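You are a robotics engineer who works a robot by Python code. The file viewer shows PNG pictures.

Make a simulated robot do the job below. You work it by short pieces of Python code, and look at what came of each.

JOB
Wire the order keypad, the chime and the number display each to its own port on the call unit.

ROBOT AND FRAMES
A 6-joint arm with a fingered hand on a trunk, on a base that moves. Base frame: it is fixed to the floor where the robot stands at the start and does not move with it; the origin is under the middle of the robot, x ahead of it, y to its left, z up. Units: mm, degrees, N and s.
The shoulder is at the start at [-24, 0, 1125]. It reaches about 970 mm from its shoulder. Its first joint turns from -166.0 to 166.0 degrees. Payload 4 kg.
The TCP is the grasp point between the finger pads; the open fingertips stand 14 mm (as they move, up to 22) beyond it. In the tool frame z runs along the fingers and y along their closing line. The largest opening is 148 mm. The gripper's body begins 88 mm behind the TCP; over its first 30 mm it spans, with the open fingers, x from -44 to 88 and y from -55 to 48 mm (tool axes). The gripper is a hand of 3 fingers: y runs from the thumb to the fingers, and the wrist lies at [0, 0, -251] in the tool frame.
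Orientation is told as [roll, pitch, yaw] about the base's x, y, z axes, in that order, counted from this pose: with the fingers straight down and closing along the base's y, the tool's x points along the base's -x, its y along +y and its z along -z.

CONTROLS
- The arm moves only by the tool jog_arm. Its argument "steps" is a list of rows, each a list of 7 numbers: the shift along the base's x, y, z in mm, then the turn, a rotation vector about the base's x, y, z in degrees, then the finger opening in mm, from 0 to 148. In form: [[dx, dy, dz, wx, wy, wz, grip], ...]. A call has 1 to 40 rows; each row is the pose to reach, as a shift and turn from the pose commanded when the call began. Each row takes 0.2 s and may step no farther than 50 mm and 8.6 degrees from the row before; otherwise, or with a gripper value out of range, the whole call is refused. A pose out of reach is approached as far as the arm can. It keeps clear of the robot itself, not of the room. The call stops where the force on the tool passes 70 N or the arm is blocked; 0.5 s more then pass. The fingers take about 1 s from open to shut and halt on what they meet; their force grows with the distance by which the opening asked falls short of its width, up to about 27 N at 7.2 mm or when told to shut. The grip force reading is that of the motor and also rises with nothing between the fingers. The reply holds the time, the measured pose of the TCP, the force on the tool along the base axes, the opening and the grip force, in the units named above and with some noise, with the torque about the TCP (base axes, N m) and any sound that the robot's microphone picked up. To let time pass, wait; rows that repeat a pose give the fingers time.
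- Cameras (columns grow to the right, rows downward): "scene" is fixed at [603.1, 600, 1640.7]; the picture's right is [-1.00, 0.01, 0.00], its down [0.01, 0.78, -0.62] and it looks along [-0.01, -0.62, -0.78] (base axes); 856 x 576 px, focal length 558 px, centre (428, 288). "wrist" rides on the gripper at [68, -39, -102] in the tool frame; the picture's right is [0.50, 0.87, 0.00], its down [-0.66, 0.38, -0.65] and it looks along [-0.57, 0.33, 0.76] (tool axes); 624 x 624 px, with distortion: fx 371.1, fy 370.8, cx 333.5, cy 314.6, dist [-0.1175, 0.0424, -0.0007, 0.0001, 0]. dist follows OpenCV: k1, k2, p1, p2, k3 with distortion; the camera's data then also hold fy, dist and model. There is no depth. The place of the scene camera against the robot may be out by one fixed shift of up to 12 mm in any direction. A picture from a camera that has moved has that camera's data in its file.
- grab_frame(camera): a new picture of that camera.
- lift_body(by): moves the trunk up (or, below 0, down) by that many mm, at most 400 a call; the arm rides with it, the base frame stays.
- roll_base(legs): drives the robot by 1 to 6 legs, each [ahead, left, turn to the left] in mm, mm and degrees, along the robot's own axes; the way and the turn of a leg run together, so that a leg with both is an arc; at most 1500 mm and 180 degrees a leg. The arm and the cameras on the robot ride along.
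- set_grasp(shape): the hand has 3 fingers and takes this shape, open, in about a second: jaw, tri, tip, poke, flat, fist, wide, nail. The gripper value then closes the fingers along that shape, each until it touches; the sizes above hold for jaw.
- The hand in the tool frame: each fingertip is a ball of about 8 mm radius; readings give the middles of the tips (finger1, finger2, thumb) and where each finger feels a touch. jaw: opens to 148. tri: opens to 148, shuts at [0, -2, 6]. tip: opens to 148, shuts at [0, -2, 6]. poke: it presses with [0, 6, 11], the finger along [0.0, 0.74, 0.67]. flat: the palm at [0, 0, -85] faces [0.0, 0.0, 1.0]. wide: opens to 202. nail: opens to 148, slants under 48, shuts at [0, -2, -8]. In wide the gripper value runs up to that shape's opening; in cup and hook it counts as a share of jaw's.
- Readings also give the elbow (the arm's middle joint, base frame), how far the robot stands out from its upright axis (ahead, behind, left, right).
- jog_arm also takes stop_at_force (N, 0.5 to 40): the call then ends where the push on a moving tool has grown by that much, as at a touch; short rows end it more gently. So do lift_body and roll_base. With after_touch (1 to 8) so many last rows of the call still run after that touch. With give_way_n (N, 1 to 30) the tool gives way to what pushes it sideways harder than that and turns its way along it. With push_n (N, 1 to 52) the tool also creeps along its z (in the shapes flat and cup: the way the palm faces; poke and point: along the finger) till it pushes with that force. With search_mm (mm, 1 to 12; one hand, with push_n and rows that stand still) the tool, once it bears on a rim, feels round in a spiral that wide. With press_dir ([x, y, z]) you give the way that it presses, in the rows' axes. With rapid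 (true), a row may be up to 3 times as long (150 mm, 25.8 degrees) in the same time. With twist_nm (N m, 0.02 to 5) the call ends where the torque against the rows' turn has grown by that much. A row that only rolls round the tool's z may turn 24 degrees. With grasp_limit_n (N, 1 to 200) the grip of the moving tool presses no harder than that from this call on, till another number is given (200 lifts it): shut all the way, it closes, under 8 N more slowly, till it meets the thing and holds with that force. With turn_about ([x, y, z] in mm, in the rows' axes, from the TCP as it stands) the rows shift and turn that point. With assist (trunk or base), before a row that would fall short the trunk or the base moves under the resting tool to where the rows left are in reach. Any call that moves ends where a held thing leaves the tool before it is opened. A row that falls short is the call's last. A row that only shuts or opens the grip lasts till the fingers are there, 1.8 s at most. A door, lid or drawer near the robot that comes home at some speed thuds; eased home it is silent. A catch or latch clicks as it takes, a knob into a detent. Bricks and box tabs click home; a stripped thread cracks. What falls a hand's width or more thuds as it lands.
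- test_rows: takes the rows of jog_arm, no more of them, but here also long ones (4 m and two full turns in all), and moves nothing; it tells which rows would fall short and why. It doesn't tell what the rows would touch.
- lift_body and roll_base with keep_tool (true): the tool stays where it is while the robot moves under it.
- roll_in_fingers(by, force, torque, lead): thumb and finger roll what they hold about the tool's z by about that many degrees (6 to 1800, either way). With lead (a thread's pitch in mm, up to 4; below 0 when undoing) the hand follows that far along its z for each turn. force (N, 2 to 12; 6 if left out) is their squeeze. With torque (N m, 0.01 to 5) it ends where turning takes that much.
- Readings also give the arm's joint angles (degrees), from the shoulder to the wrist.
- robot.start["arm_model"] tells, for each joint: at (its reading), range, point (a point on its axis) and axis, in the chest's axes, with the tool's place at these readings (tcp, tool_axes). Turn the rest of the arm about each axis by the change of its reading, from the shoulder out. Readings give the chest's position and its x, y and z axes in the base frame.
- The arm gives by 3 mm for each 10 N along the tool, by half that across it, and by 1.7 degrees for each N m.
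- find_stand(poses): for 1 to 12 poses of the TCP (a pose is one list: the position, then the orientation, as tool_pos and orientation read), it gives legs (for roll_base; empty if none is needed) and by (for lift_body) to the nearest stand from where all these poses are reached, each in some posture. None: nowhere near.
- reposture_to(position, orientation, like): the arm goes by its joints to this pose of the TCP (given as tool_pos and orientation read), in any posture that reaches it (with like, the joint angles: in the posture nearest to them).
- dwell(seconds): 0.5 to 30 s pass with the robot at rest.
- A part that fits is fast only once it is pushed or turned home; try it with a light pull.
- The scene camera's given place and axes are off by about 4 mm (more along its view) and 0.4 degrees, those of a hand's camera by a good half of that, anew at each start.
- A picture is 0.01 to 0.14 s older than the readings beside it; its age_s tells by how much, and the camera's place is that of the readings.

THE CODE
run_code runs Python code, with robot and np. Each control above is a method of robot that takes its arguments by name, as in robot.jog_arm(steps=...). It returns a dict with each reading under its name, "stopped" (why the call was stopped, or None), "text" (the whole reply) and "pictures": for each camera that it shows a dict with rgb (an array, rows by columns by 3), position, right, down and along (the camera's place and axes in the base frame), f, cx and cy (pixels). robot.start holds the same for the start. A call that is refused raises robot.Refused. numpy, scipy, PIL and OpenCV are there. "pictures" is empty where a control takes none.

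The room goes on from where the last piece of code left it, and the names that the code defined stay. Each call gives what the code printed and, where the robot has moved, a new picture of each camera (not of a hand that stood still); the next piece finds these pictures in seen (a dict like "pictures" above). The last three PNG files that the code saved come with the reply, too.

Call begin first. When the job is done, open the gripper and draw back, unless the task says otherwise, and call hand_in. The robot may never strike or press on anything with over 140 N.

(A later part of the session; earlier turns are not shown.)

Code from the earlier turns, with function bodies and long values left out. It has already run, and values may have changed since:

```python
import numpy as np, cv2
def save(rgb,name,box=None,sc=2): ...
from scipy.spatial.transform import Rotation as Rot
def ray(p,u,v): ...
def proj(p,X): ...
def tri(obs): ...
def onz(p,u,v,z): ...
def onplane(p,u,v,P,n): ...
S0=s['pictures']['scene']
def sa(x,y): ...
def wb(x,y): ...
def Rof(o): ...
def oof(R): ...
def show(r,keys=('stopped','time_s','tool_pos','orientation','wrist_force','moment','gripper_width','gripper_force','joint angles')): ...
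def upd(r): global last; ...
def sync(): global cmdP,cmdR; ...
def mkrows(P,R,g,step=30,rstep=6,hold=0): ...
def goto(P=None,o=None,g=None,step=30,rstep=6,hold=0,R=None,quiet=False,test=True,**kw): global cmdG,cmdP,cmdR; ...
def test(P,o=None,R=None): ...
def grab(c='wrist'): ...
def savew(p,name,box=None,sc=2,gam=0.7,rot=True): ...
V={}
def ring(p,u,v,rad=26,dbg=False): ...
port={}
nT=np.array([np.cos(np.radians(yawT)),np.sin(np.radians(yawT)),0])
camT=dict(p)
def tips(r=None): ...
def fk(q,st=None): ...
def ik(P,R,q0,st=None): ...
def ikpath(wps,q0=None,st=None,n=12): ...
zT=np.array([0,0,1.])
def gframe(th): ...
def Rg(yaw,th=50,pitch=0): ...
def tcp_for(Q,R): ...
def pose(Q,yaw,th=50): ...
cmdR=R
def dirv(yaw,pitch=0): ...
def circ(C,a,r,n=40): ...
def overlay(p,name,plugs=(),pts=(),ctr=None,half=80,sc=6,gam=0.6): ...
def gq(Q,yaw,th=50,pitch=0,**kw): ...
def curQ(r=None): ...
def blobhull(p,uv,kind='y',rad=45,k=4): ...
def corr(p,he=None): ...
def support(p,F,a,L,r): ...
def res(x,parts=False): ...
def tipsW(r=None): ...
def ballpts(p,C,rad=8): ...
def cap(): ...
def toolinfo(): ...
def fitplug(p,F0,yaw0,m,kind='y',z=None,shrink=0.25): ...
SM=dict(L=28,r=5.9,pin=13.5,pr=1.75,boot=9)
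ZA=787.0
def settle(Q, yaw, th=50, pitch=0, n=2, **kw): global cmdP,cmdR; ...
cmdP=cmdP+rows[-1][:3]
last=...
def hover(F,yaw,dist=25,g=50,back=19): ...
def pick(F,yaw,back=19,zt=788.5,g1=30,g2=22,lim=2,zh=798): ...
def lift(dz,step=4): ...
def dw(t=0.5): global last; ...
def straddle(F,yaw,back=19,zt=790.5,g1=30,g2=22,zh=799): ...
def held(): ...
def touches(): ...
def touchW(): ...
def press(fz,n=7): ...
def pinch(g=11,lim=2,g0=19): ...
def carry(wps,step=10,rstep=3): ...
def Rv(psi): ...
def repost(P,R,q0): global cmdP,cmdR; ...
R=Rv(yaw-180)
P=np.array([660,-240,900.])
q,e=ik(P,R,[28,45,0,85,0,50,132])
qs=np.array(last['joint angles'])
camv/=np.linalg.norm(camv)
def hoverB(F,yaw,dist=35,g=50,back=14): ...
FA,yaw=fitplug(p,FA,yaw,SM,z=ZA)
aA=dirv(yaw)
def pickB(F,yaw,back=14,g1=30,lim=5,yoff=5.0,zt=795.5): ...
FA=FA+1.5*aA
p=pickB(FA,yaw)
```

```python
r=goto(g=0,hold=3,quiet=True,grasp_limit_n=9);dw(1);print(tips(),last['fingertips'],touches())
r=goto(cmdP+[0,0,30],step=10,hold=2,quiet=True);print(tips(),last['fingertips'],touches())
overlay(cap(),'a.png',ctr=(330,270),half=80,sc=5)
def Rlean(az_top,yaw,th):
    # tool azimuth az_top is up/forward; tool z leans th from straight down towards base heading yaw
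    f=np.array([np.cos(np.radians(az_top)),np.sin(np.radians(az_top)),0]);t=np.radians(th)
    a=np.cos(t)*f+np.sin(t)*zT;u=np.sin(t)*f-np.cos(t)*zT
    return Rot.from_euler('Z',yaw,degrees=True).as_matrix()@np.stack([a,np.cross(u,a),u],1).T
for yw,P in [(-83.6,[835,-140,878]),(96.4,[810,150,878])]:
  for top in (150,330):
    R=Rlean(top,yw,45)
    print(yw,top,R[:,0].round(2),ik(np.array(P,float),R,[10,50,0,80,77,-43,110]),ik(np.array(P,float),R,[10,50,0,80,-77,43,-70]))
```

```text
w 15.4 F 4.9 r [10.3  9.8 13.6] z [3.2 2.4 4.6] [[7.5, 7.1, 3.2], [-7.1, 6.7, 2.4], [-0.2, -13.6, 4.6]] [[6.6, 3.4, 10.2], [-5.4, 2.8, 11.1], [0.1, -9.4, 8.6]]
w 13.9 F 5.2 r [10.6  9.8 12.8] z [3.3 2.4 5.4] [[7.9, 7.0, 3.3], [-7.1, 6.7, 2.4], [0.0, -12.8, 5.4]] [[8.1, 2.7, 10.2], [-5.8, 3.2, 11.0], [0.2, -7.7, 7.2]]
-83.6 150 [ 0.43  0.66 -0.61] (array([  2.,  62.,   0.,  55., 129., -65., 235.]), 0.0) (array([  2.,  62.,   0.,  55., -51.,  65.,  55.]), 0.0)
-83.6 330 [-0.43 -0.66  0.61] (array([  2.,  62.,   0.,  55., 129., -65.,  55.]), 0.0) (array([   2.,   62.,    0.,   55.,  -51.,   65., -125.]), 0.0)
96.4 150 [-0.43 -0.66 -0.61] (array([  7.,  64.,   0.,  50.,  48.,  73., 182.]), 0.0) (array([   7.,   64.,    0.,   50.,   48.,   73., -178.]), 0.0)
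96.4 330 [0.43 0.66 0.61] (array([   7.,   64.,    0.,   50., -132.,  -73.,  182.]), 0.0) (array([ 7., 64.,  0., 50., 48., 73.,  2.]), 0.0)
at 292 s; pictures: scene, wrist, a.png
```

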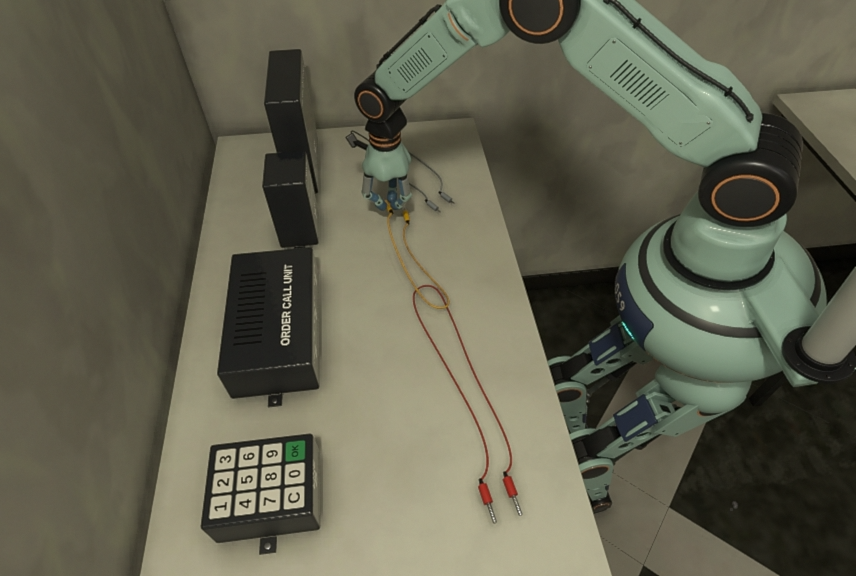

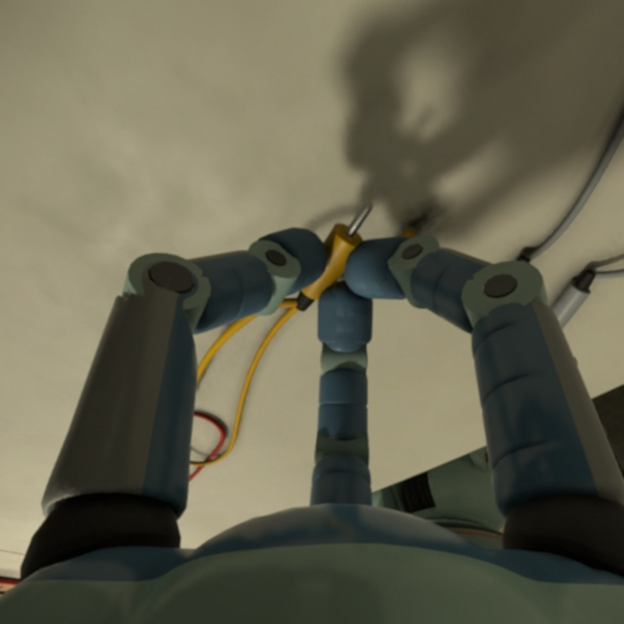

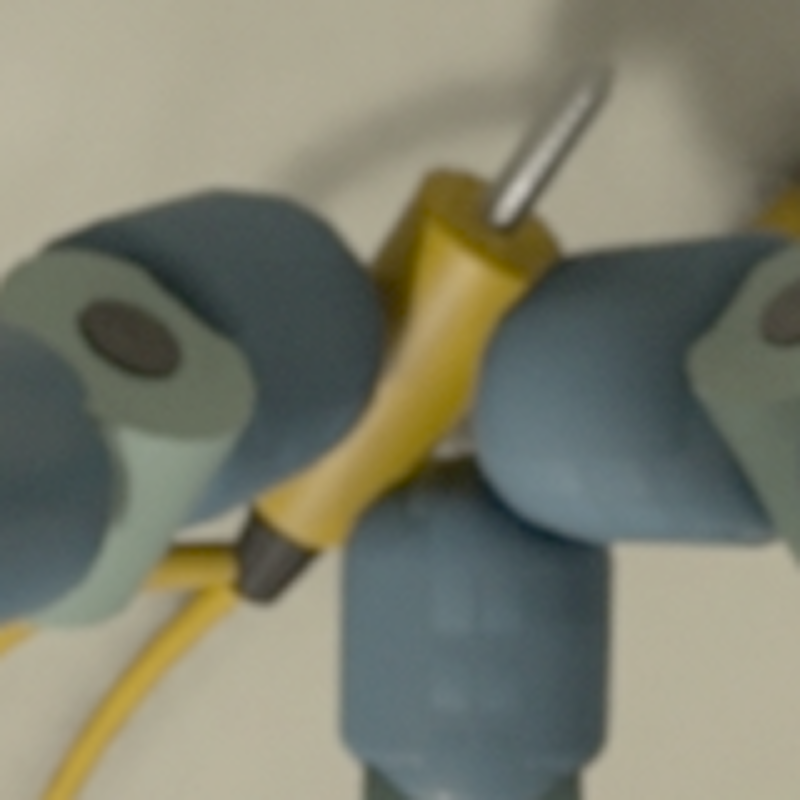

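```python
r=goto(cmdP+[0,0,-36],step=8,hold=2,quiet=True,grasp_limit_n=4.5);print(last['tool_pos'],tips(),touches(),last['mean force'])
r=goto(cmdP+[0,0,-12],step=1.5,stop_at_force=2.5,quiet=True);dw();print(last['tool_pos'],tips(),touches(),last['mean force'])
r=goto(g=24,hold=3,quiet=True);print(last['tool_pos'],tips(),touches(),last['mean force'])
press(3);print(last['tool_pos'],tips(),touches(),last['mean force'])
overlay(cap(),'a.png',ctr=(330,270),half=80,sc=5)
goto(g=0,hold=3,quiet=True,grasp_limit_n=4.5);dw(1);print(last['tool_pos'],tips(),last['fingertips'],touches(),last['mean force'])
lift(16);r=goto(cmdP+[0,0,30],step=10,hold=2,quiet=True);print(tips(),last['fingertips'],touches())
overlay(cap(),'b.png',ctr=(330,270),half=80,sc=5)
```

```text
[675.5, -270.7, 803.0] w 14.0 F 4.2 r [10.4  9.8 12.8] z [3.7 2.4 5.4] [None, None, None] [-0.24, -0.03, -0.1]
[674.8, -270.3, 805.6] w 0.7 F 4.5 r [8.5 7.2 7.8] z [4.9 5.9 6.6] [None, None, [1.9, -5.0, 10.8]] [0.13, 0.07, 2.43]
[675.2, -269.5, 803.2] w 23.8 F 0.2 r [19.6 19.9 19.2] z [6.1 6.2 6. ] [None, None, None] [0.14, 0.21, 0.76]
[674.9, -269.9, 795.0] w 24.1 F 0.0 r [19.6 19.9 19.2] z [6.1 6.2 6. ] [[16.5, 8.8, 14.8], [-16.8, 9.1, 14.3], None] [-0.08, 0.08, 0.94]
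[674.9, -269.8, 795.3] w 14.4 F 4.7 r [12.2 13.7 14.8] z [5.6 5.2 5.9] [[10.3, 6.5, 5.6], [-11.9, 6.8, 5.2], [-0.5, -14.8, 5.9]] [[10.1, 0.2, 7.4], [-9.5, 2.3, 7.6], [-0.3, -9.4, 7.5]] [0.26, 0.0, 1.84]
w 0.0 F 0.9 r [8.7 9.4 7.7] z [5.5 6.  5.8] | Q [ 676.2  -265.18  804.9 ] pinch mid [ 674.92 -267.93  805.  ] F [0.1, -0.1, 0.4] [-0.04, -0.22, 0.18]
   > stopped in row 6: the held thing left the tool; the commanded pose is now the measured one
[[7.7, 4.0, 5.5], [-7.8, 5.3, 6.0], [0.2, -7.7, 5.8]]
w 0.0 F 4.0 r [7.  7.5 6.6] z [7.2 5.6 6.4] [[5.7, 4.0, 7.2], [-6.7, 3.3, 5.6], [0.2, -6.6, 6.4]] [None, None, None]
at 308 s; pictures: scene, wrist, a.png, b.png
```

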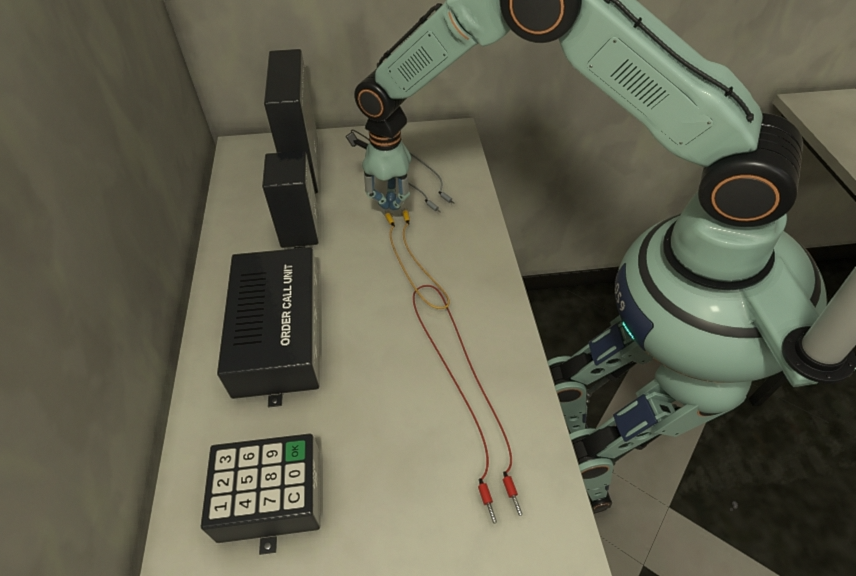

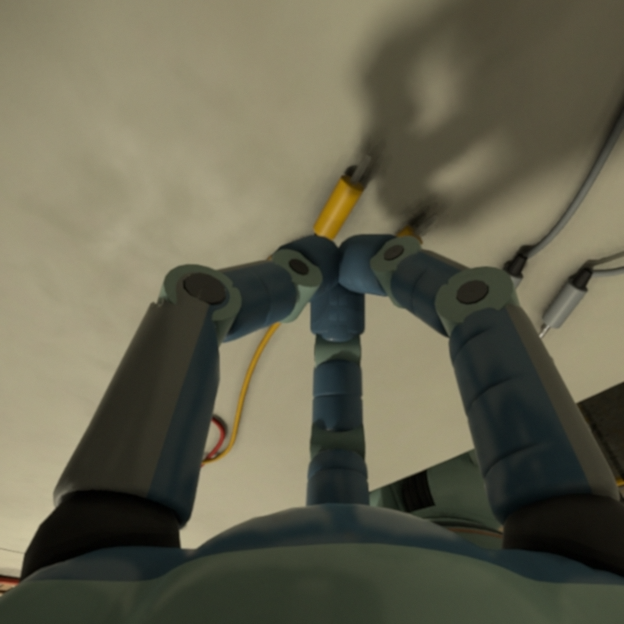

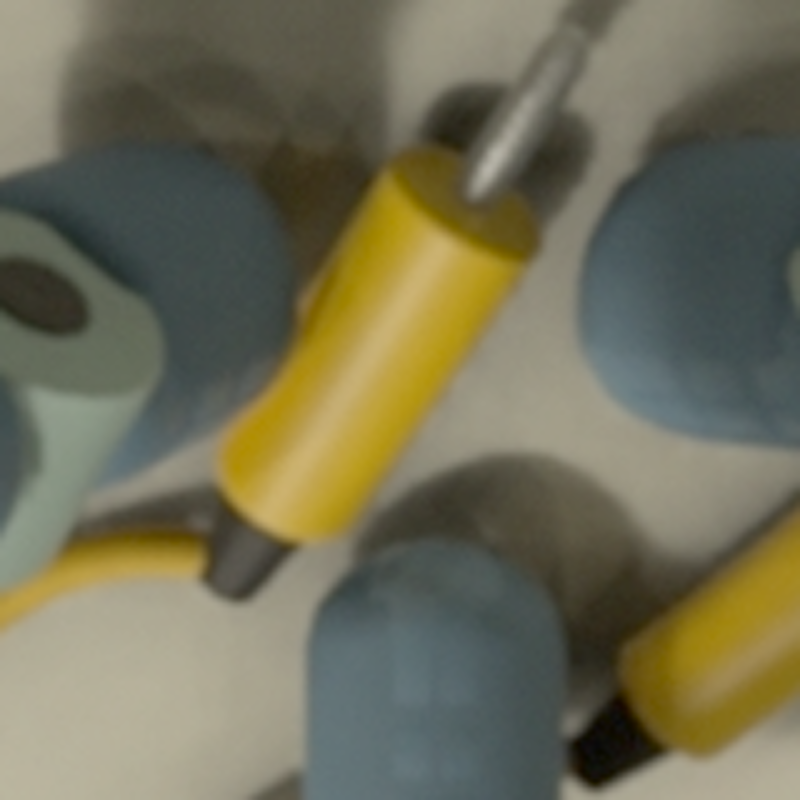

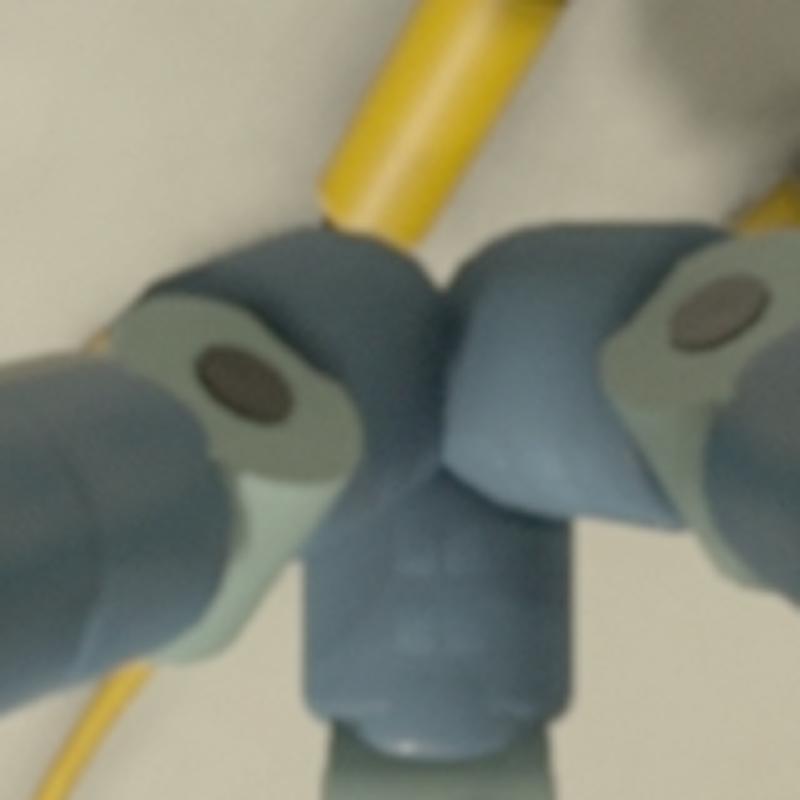

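```python
r=upd(robot.jog_arm(steps=[[0,0,15,0,0,0,40]]*2,grasp_limit_n=200));cmdP=cmdP+[0,0,15];cmdG=40
r=upd(robot.set_grasp(shape='nail'));cmdG=148
r=goto(g=46,hold=3,quiet=True)
def hoverN(F,yaw,dist=35,g=46,back=14):
    R=Rv(yaw-180);P=F-back*dirv(yaw)+R@camv*dist+[0,0,0]
    goto(P,R=R,g=g,hold=3,quiet=True);return cap()
SM=dict(L=27.5,r=5.5,pin=14,pr=1.75,boot=9);ZA=786.3
p=hoverN(FA,yaw)
FA,yaw=fitplug(p,FA,yaw,SM,z=ZA);aA=dirv(yaw)
overlay(p,'a.png',[(FA,aA,SM)],ctr=(330,270),half=100,sc=5)
```

```text
fit [ 681.36 -285.72  -66.5 ] rms 1.37
at 314 s; pictures: scene, wrist, a.png
```

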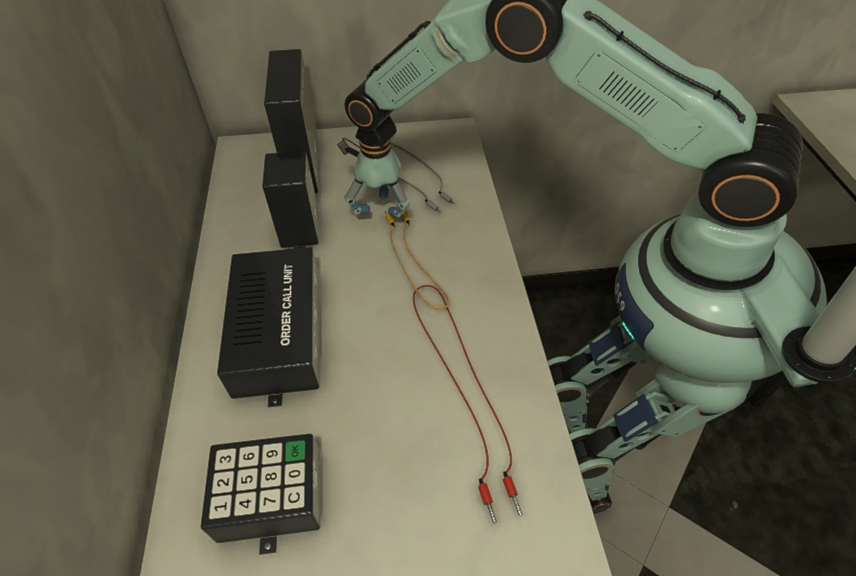

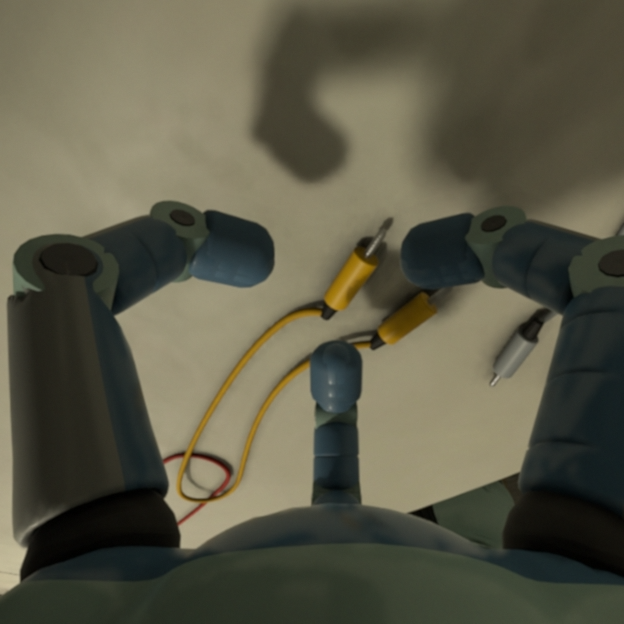

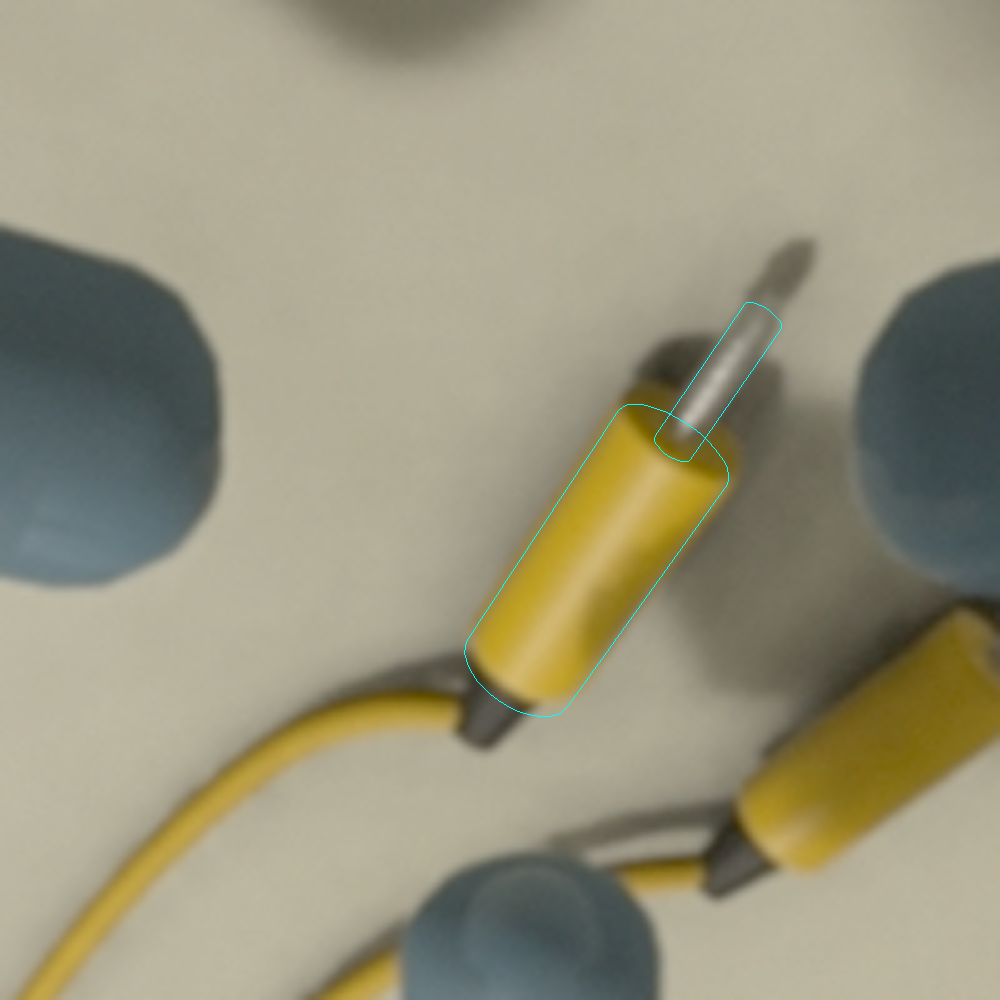

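```python
def pickN(F,yaw,back=14,g1=30,lim=5,yoff=5.5,zt=782,flip=180):
    R=Rv(yaw-flip);P=F-back*dirv(yaw)+R[:,1]*yoff
    P[2]=zt+24;goto(P,R=R,g=g1+5,hold=3,quiet=True)
    P[2]=zt+15;goto(P,g=g1,hold=4,quiet=True)
    e=P-np.array(last['tool_pos']);print('err',e)
    goto(cmdP+e+[0,0,-11],step=4,hold=3,quiet=True);print(last['tool_pos'],tips(),last['mean force'])
    press(3,n=9);print(last['tool_pos'],tips(),last['mean force'],touchW())
    p=cap()
    goto(g=0,hold=3,quiet=True,grasp_limit_n=lim,push_n=3);dw(0.5)
    print(last['tool_pos'],tips(),last['mean force'],last['fingertips'],touches())
    return p
FA=FA+1.0*aA
p=pickN(FA,yaw)
overlay(p,'a.png',[(FA,aA,SM)],ctr=(330,280),half=80,sc=5)
overlay(cap(),'b.png',[(FA,aA,SM)],ctr=(330,280),half=80,sc=5)
lift(24,step=8);dw(2);print(tips(),last['fingertips'],touches())
overlay(cap(),'c.png',ctr=(330,280),half=80,sc=5)
```

```text
err [ 1.03 -1.09  0.1 ]
[671.8, -276.0, 787.3] w 29.5 F 0.0 r [22.6 23.5 22.6] z [-7.8 -7.5 -7.7] [0.04, -0.07, -0.22]
[670.6, -275.7, 778.7] w 30.4 F 0.0 r [22.1 23.2 22.6] z [-8.3 -8.  -7.7] [-1.12, -0.04, 4.74] [array([ 669.4, -294.3,  778.4]), array([ 654., -263.,  780.]), array([ 692. , -265.9,  778.2])]
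[670.7, -275.5, 778.4] w 14.7 F 5.0 r [11.9 13.1 15.9] z [-8.8 -9.8 -8.1] [0.03, 0.78, 2.15] [[9.9, 6.6, -8.8], [-11.3, 6.7, -9.8], [0.2, -15.9, -8.1]] [[9.5, 1.1, -7.9], [-11.8, 3.5, -8.4], [-0.1, -12.2, -5.8]]
w 14.7 F 5.5 r [11.9 12.8 15.9] z [-8.8 -9.9 -8.1] | Q [ 671.49 -269.05  795.99] pinch mid [ 672.52 -269.44  810.99] F [0.0, -0.3, -0.3] [0.12, -0.08, -0.54]
   > touch: [[10.4, 1.3, -7.7], [-10.0, 0.8, -8.3], [0.2, -10.1, -6.3]]
[[9.9, 6.6, -8.8], [-10.4, 7.5, -9.9], [0.2, -15.9, -8.1]]
w 14.7 F 4.8 r [11.9 12.8 15.9] z [-8.8 -9.9 -8.1] [[9.9, 6.6, -8.8], [-10.4, 7.5, -9.9], [0.2, -15.9, -8.1]] [[9.7, 1.2, -8.7], [-9.3, 0.7, -8.2], [0.0, -11.0, -7.6]]
at 329 s; pictures: scene, wrist, a.png, b.png, c.png
```

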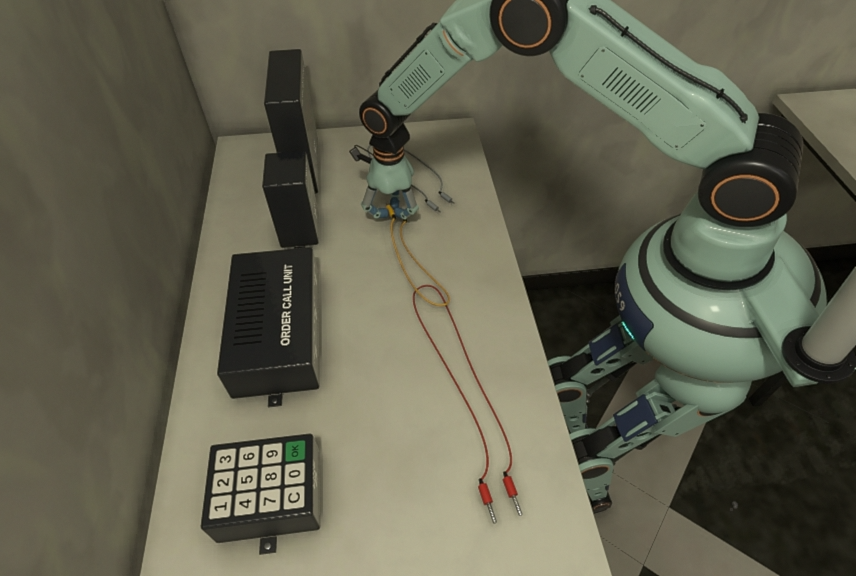

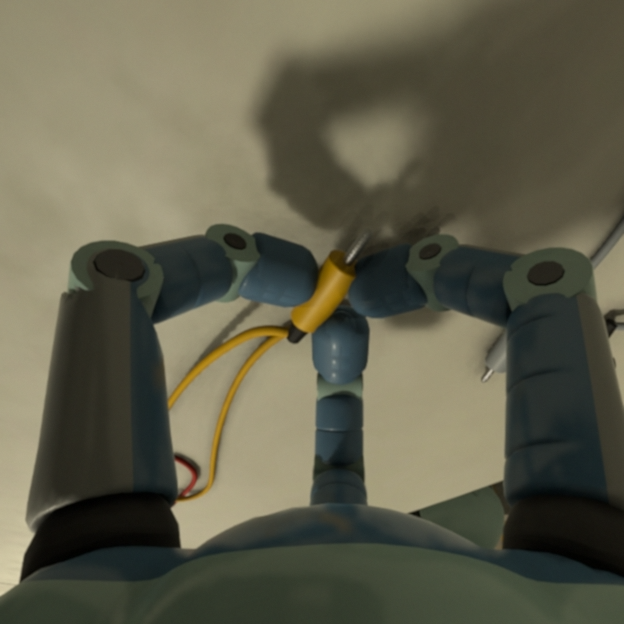

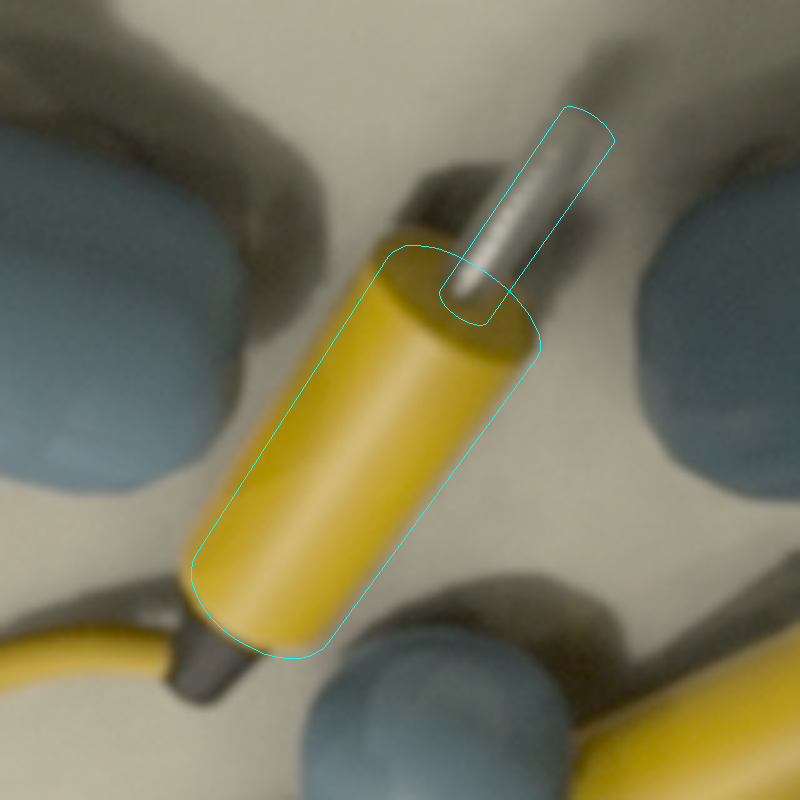

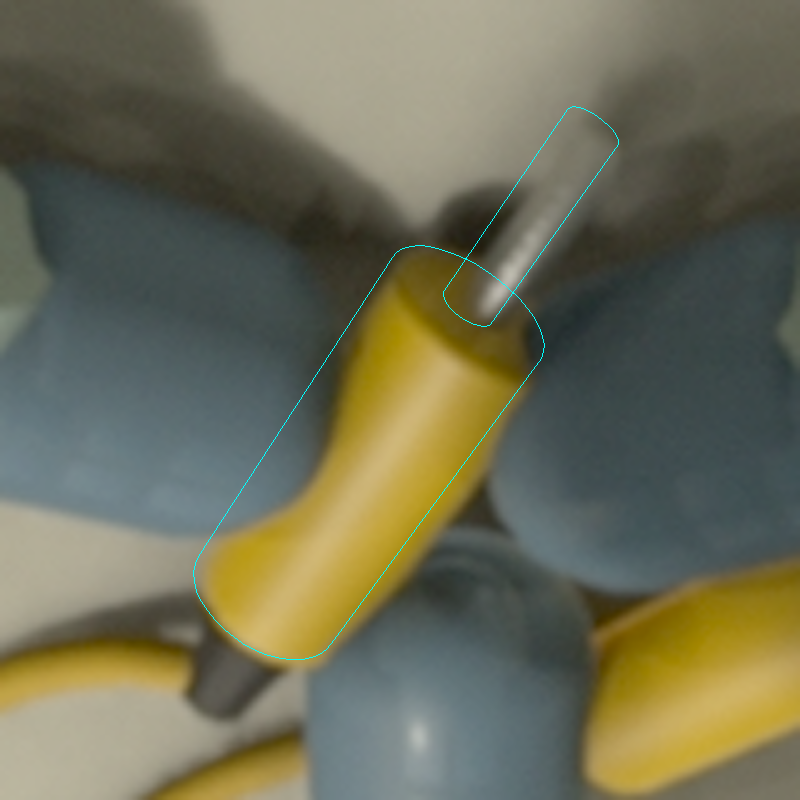

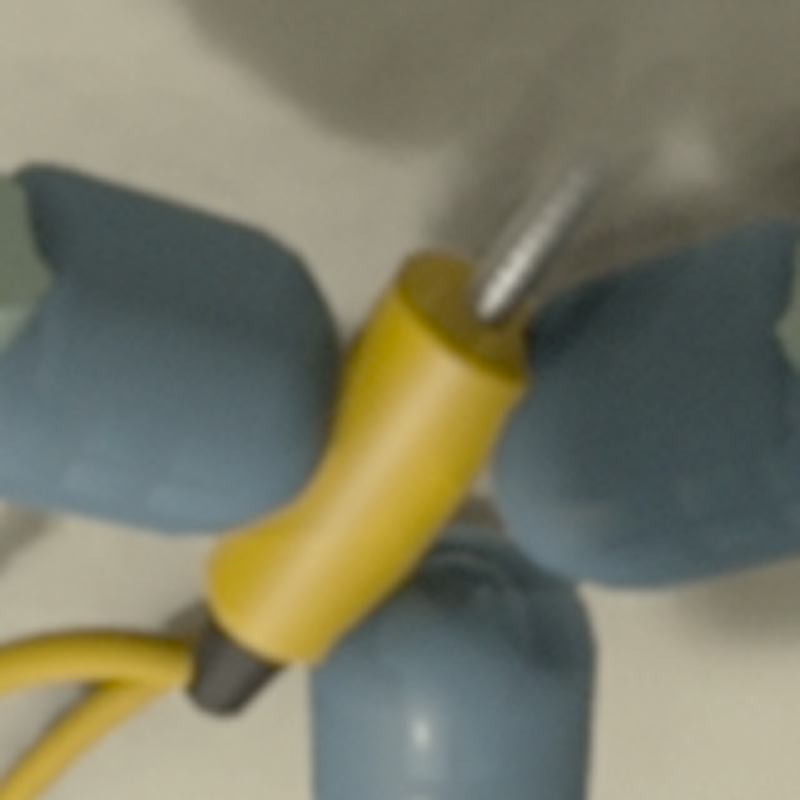

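```python
def carryV(wps,flip=180,step=20,rstep=5):
    for P,yw in wps:
        r=goto(P,R=Rv(yw-flip),step=step,rstep=rstep,hold=1,quiet=True)
        print(r['tool_pos'],tips(),r['joint angles'],r['stopped'],r['wrist_force'])
        if r['stopped'] or not held(): print('LOST/STOP');return False
    return True
ok=carryV([([670,-270,825],-66),([680,-50,830],-50),([680,210,835],-38.6),([720,170,895],-38.6),([775,140,895],-38.6)])
dw();p=cap();V['cl1']=p
overlay(p,'a.png',pts=[[787,130,864]],ctr=(330,250),half=150,sc=3.5)
```

```text
[670.6, -270.6, 824.6] w 14.7 F 5.1 r [11.9 12.8 15.9] z [-8.8 -9.9 -8.1] [32.1, 48.1, 0.0, 84.6, 6.0, 40.9, 125.8] None [0.7, -0.1, -0.3]
[681.3, -49.7, 828.4] w 14.6 F 5.2 r [11.9 12.8 15.9] z [-8.8 -9.9 -8.1] [9.9, 41.5, 0.0, 96.4, 2.2, 34.6, 134.3] None [-1.0, 0.3, 0.7]
[680.2, 210.5, 836.9] w 14.6 F 4.7 r [11.4 12.8 15.9] z [-10.3  -9.9  -8.1] [-16.7, 45.6, 0.0, 85.7, -3.4, 41.5, 153.5] None [-0.3, 1.0, 0.1]
[718.4, 171.3, 895.3] w 14.6 F 5.1 r [11.4 12.8 15.9] z [-10.3  -9.9  -8.1] [-11.8, 42.5, 0.0, 79.6, -1.9, 50.4, 147.4] None [-0.1, 0.0, 0.8]
[774.9, 140.8, 893.6] w 14.4 F 4.7 r [11.4 12.8 15.9] z [-10.3  -9.9  -8.1] [-7.8, 49.5, 0.0, 65.1, -1.1, 58.0, 142.8] None [0.1, 0.7, 0.4]
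at 339 s; pictures: scene, wrist, a.png
```

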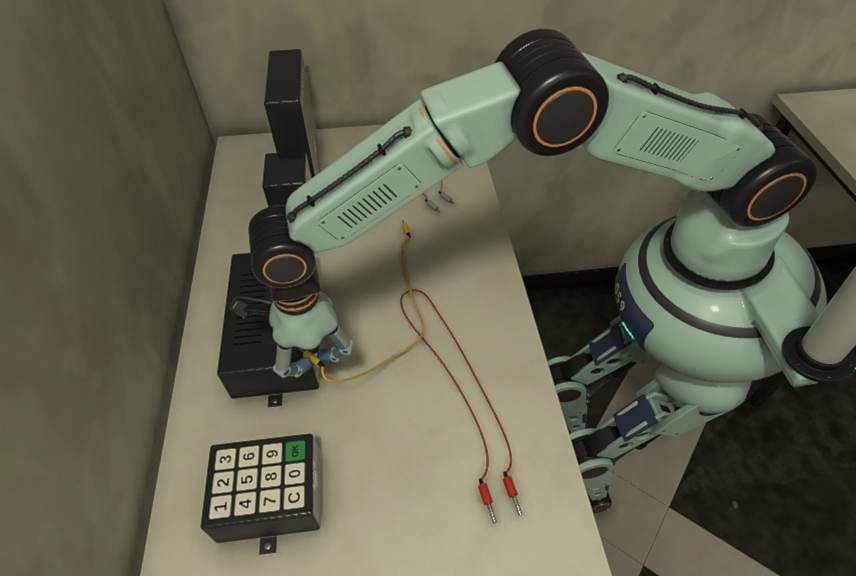

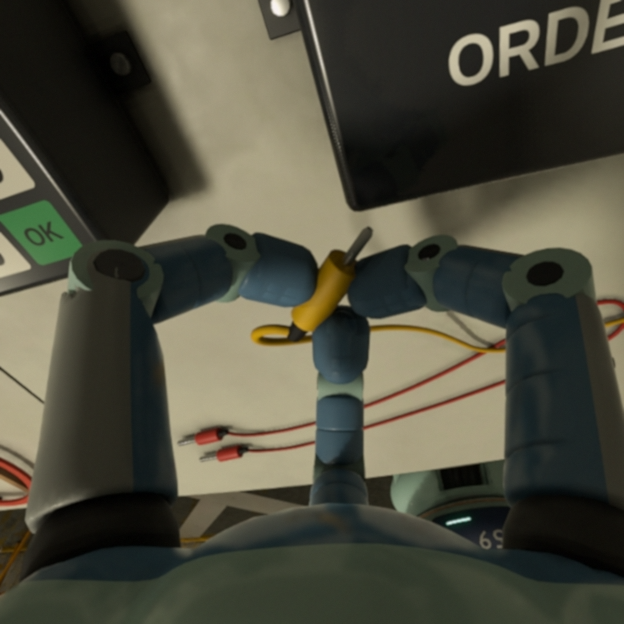

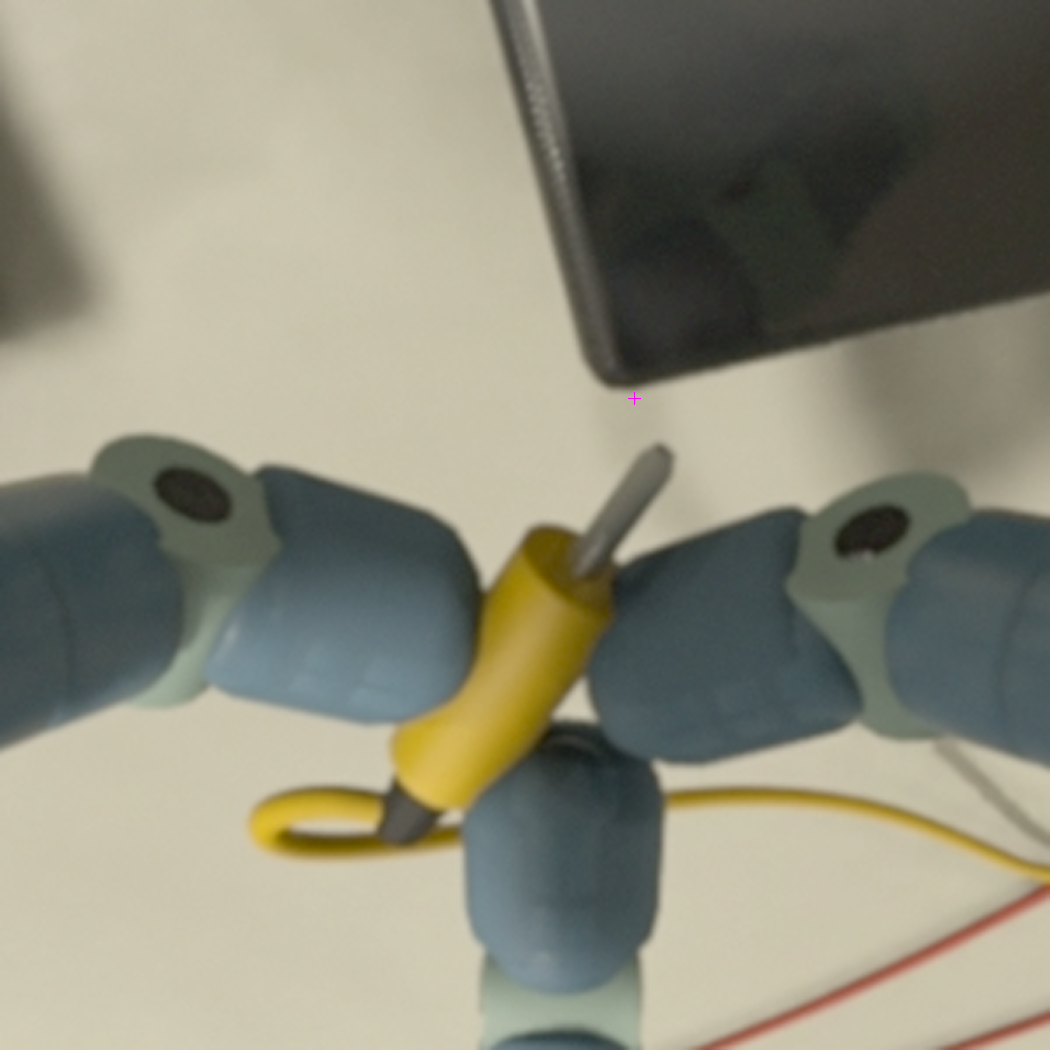

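```python
T=lambda x,y:(180+(x+.5)/3.5-.5,100+(y+.5)/3.5-.5)
for z in (862,864,866):
    print(z,[onz(p,*T(*uv),z) for uv in [(490,0),(585,350),(640,387),(1050,292)]])
ok=carryV([([750,150,895],20),([750,150,895],100),([760,150,890],171.4)],rstep=7)
dw();p=cap();V['cl2']=p
overlay(p,'a.png',pts=[[788,135,865]],ctr=(330,300),half=150,sc=3.5)
```

```text
862 [array([829.1, 139.1, 862. ]), array([792.5, 134.8, 862. ]), array([787.3, 129.2, 862. ]), array([792.5,  83.8, 862. ])]
864 [array([829.4, 139. , 864. ]), array([793.4, 134.7, 864. ]), array([788.2, 129.2, 864. ]), array([793.3,  84.5, 864. ])]
866 [array([829.7, 138.8, 866. ]), array([794.3, 134.6, 866. ]), array([789.2, 129.2, 866. ]), array([794.2,  85.2, 866. ])]
[750.6, 150.1, 895.0] w 14.4 F 5.0 r [11.4 12.8 15.9] z [-10.3  -9.9  -8.1] [-9.2, 45.8, 0.0, 72.7, -1.7, 53.9, 86.4] None [-0.3, 0.0, -1.4]
[750.7, 150.5, 894.3] w 14.4 F 5.1 r [11.4 12.8 15.9] z [-10.3  -9.9  -8.1] [-9.2, 45.7, 0.0, 73.1, -1.8, 53.4, 6.3] None [0.2, 0.5, -0.8]
[760.2, 149.5, 890.8] w 14.4 F 5.9 r [11.4 12.8 15.9] z [-10.3  -9.9  -8.1] [-8.8, 47.8, 0.0, 69.6, -1.2, 55.1, -65.7] None [-0.9, 0.1, -0.7]
at 348 s; pictures: scene, wrist, a.png
```

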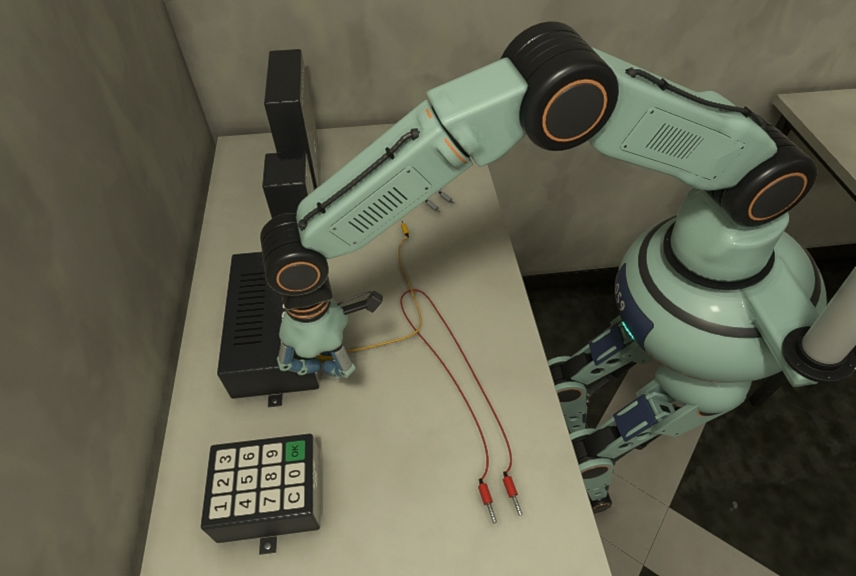

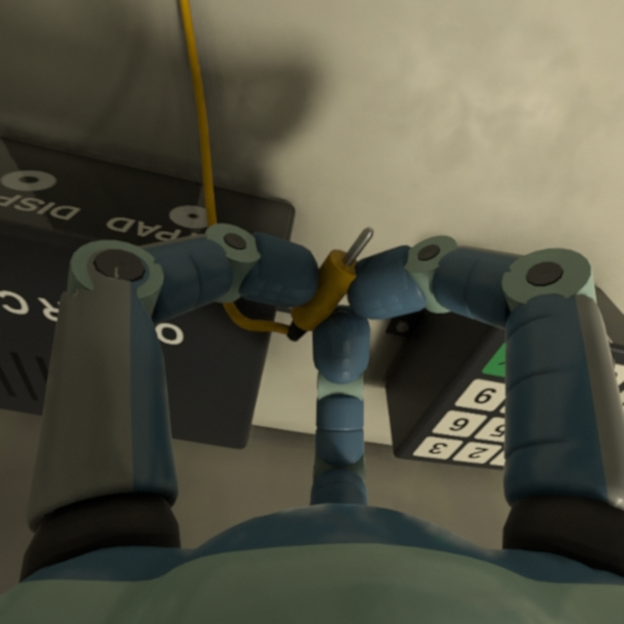

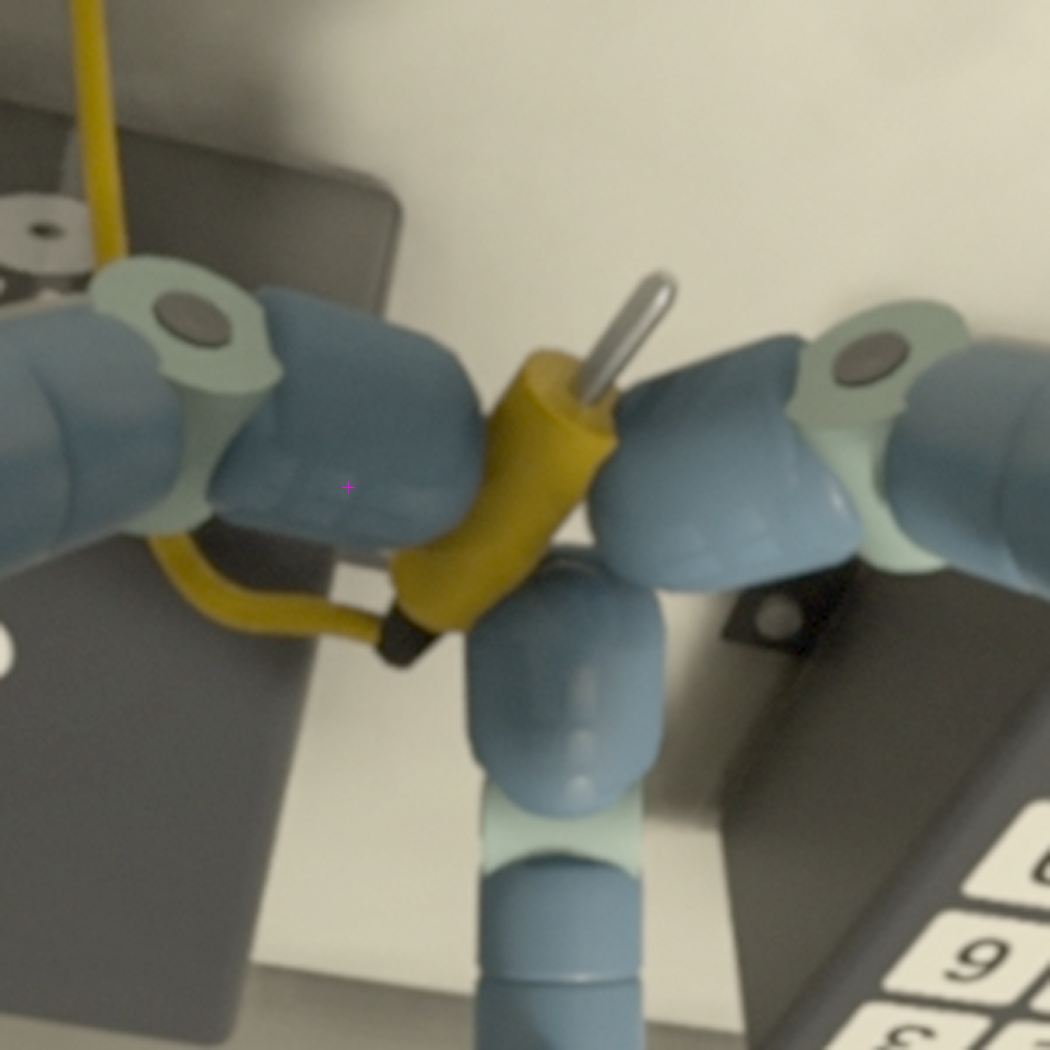

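```python
def camtool():
    # corrected camera in the tool frame (nominal mount)
    c=dict(V['cl2']);
    c0=dict(c);c0['position']=np.array([68,-39,-102.])
    for k in('right','down','along'):c0[k]=camT[k]
    return corr(c0)
Rt=Rof(last['orientation']);print('cam pos in tool',Rt.T@(grab()['position']-np.array(last['tool_pos'])))
CT=camtool()
T=lambda x,y:(180+(x+.5)/3.5-.5,150+(y+.5)/3.5-.5)
print([onz(CT,*T(*uv),-8) for uv in [(666,274),(585,398),(398,648)]])
APEX=np.array([787.3,134,864.])
def goexact(P,R,n=2,tol=0.35,**kw):
    r=goto(P,R=R,hold=2,quiet=True,**kw)
    for i in range(n):
        if r['stopped']:break
        e=np.array(P)-np.array(last['tool_pos'])
        if np.linalg.norm(e)<tol*1.7:break
        r=goto(cmdP+e,hold=2,quiet=True)
    return r
Rp=Rv(-8.6)
def apexT(phi,L=17.5,y=-2.3):
    f=np.radians(phi);return np.array([-L*np.cos(f)-3.3*np.sin(f),y,-8+3.3*np.cos(f)-L*np.sin(f)])
P=APEX-Rp@apexT(0)+[0,0,5]
goexact(P,Rp);off=cmdP-np.array(last['tool_pos']);print(off,last['tool_pos'],last['mean force'],tips(),touches())
overlay(cap(),'a.png',pts=[APEX],ctr=(320,300),half=90,sc=5)
for i,phi in enumerate((0,12)):
    goto(APEX-Rp@apexT(phi)+off,step=1.5,hold=3,quiet=True);print(phi,last['tool_pos'],last['mean force'],tips(),touches(),last['stopped'])
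    overlay(cap(),'bc'[i]+'.png',pts=[APEX],ctr=(320,300),half=90,sc=5)
```

```text
cam pos in tool [  67.19  -39.54 -100.65]
[array([27.6, -4.6, -8. ]), array([14.2, -4. , -8. ]), array([-20.8,  -4.9,  -8. ])]
[ 0.32 -0.03  0.2 ] [770.1, 138.4, 864.7] [-0.09, -0.12, -0.01] w 14.3 F 4.9 r [11.4 12.8 15.9] z [-10.3  -9.9  -8.1] [[8.7, 1.5, -7.9], [-9.6, 0.8, -7.0], [-0.9, -11.2, -6.8]]
0 [771.3, 139.0, 860.6] [-0.83, -0.57, 1.48] w 14.4 F 5.0 r [11.4 11.8 15.9] z [-10.3 -11.7  -8.1] [[7.5, 0.6, -4.4], [-9.2, 1.0, -10.0], [0.4, -10.8, -6.8]] None
12 [768.9, 138.4, 856.6] [-0.17, -0.4, 1.82] w 14.4 F 5.2 r [11.3 11.8 15.7] z [-10.8 -11.7  -9.1] [[6.7, 1.0, -4.8], [-9.3, 0.3, -10.5], [-0.1, -10.3, -8.1]] None
at 354 s; pictures: scene, wrist, a.png, b.png, c.png
```

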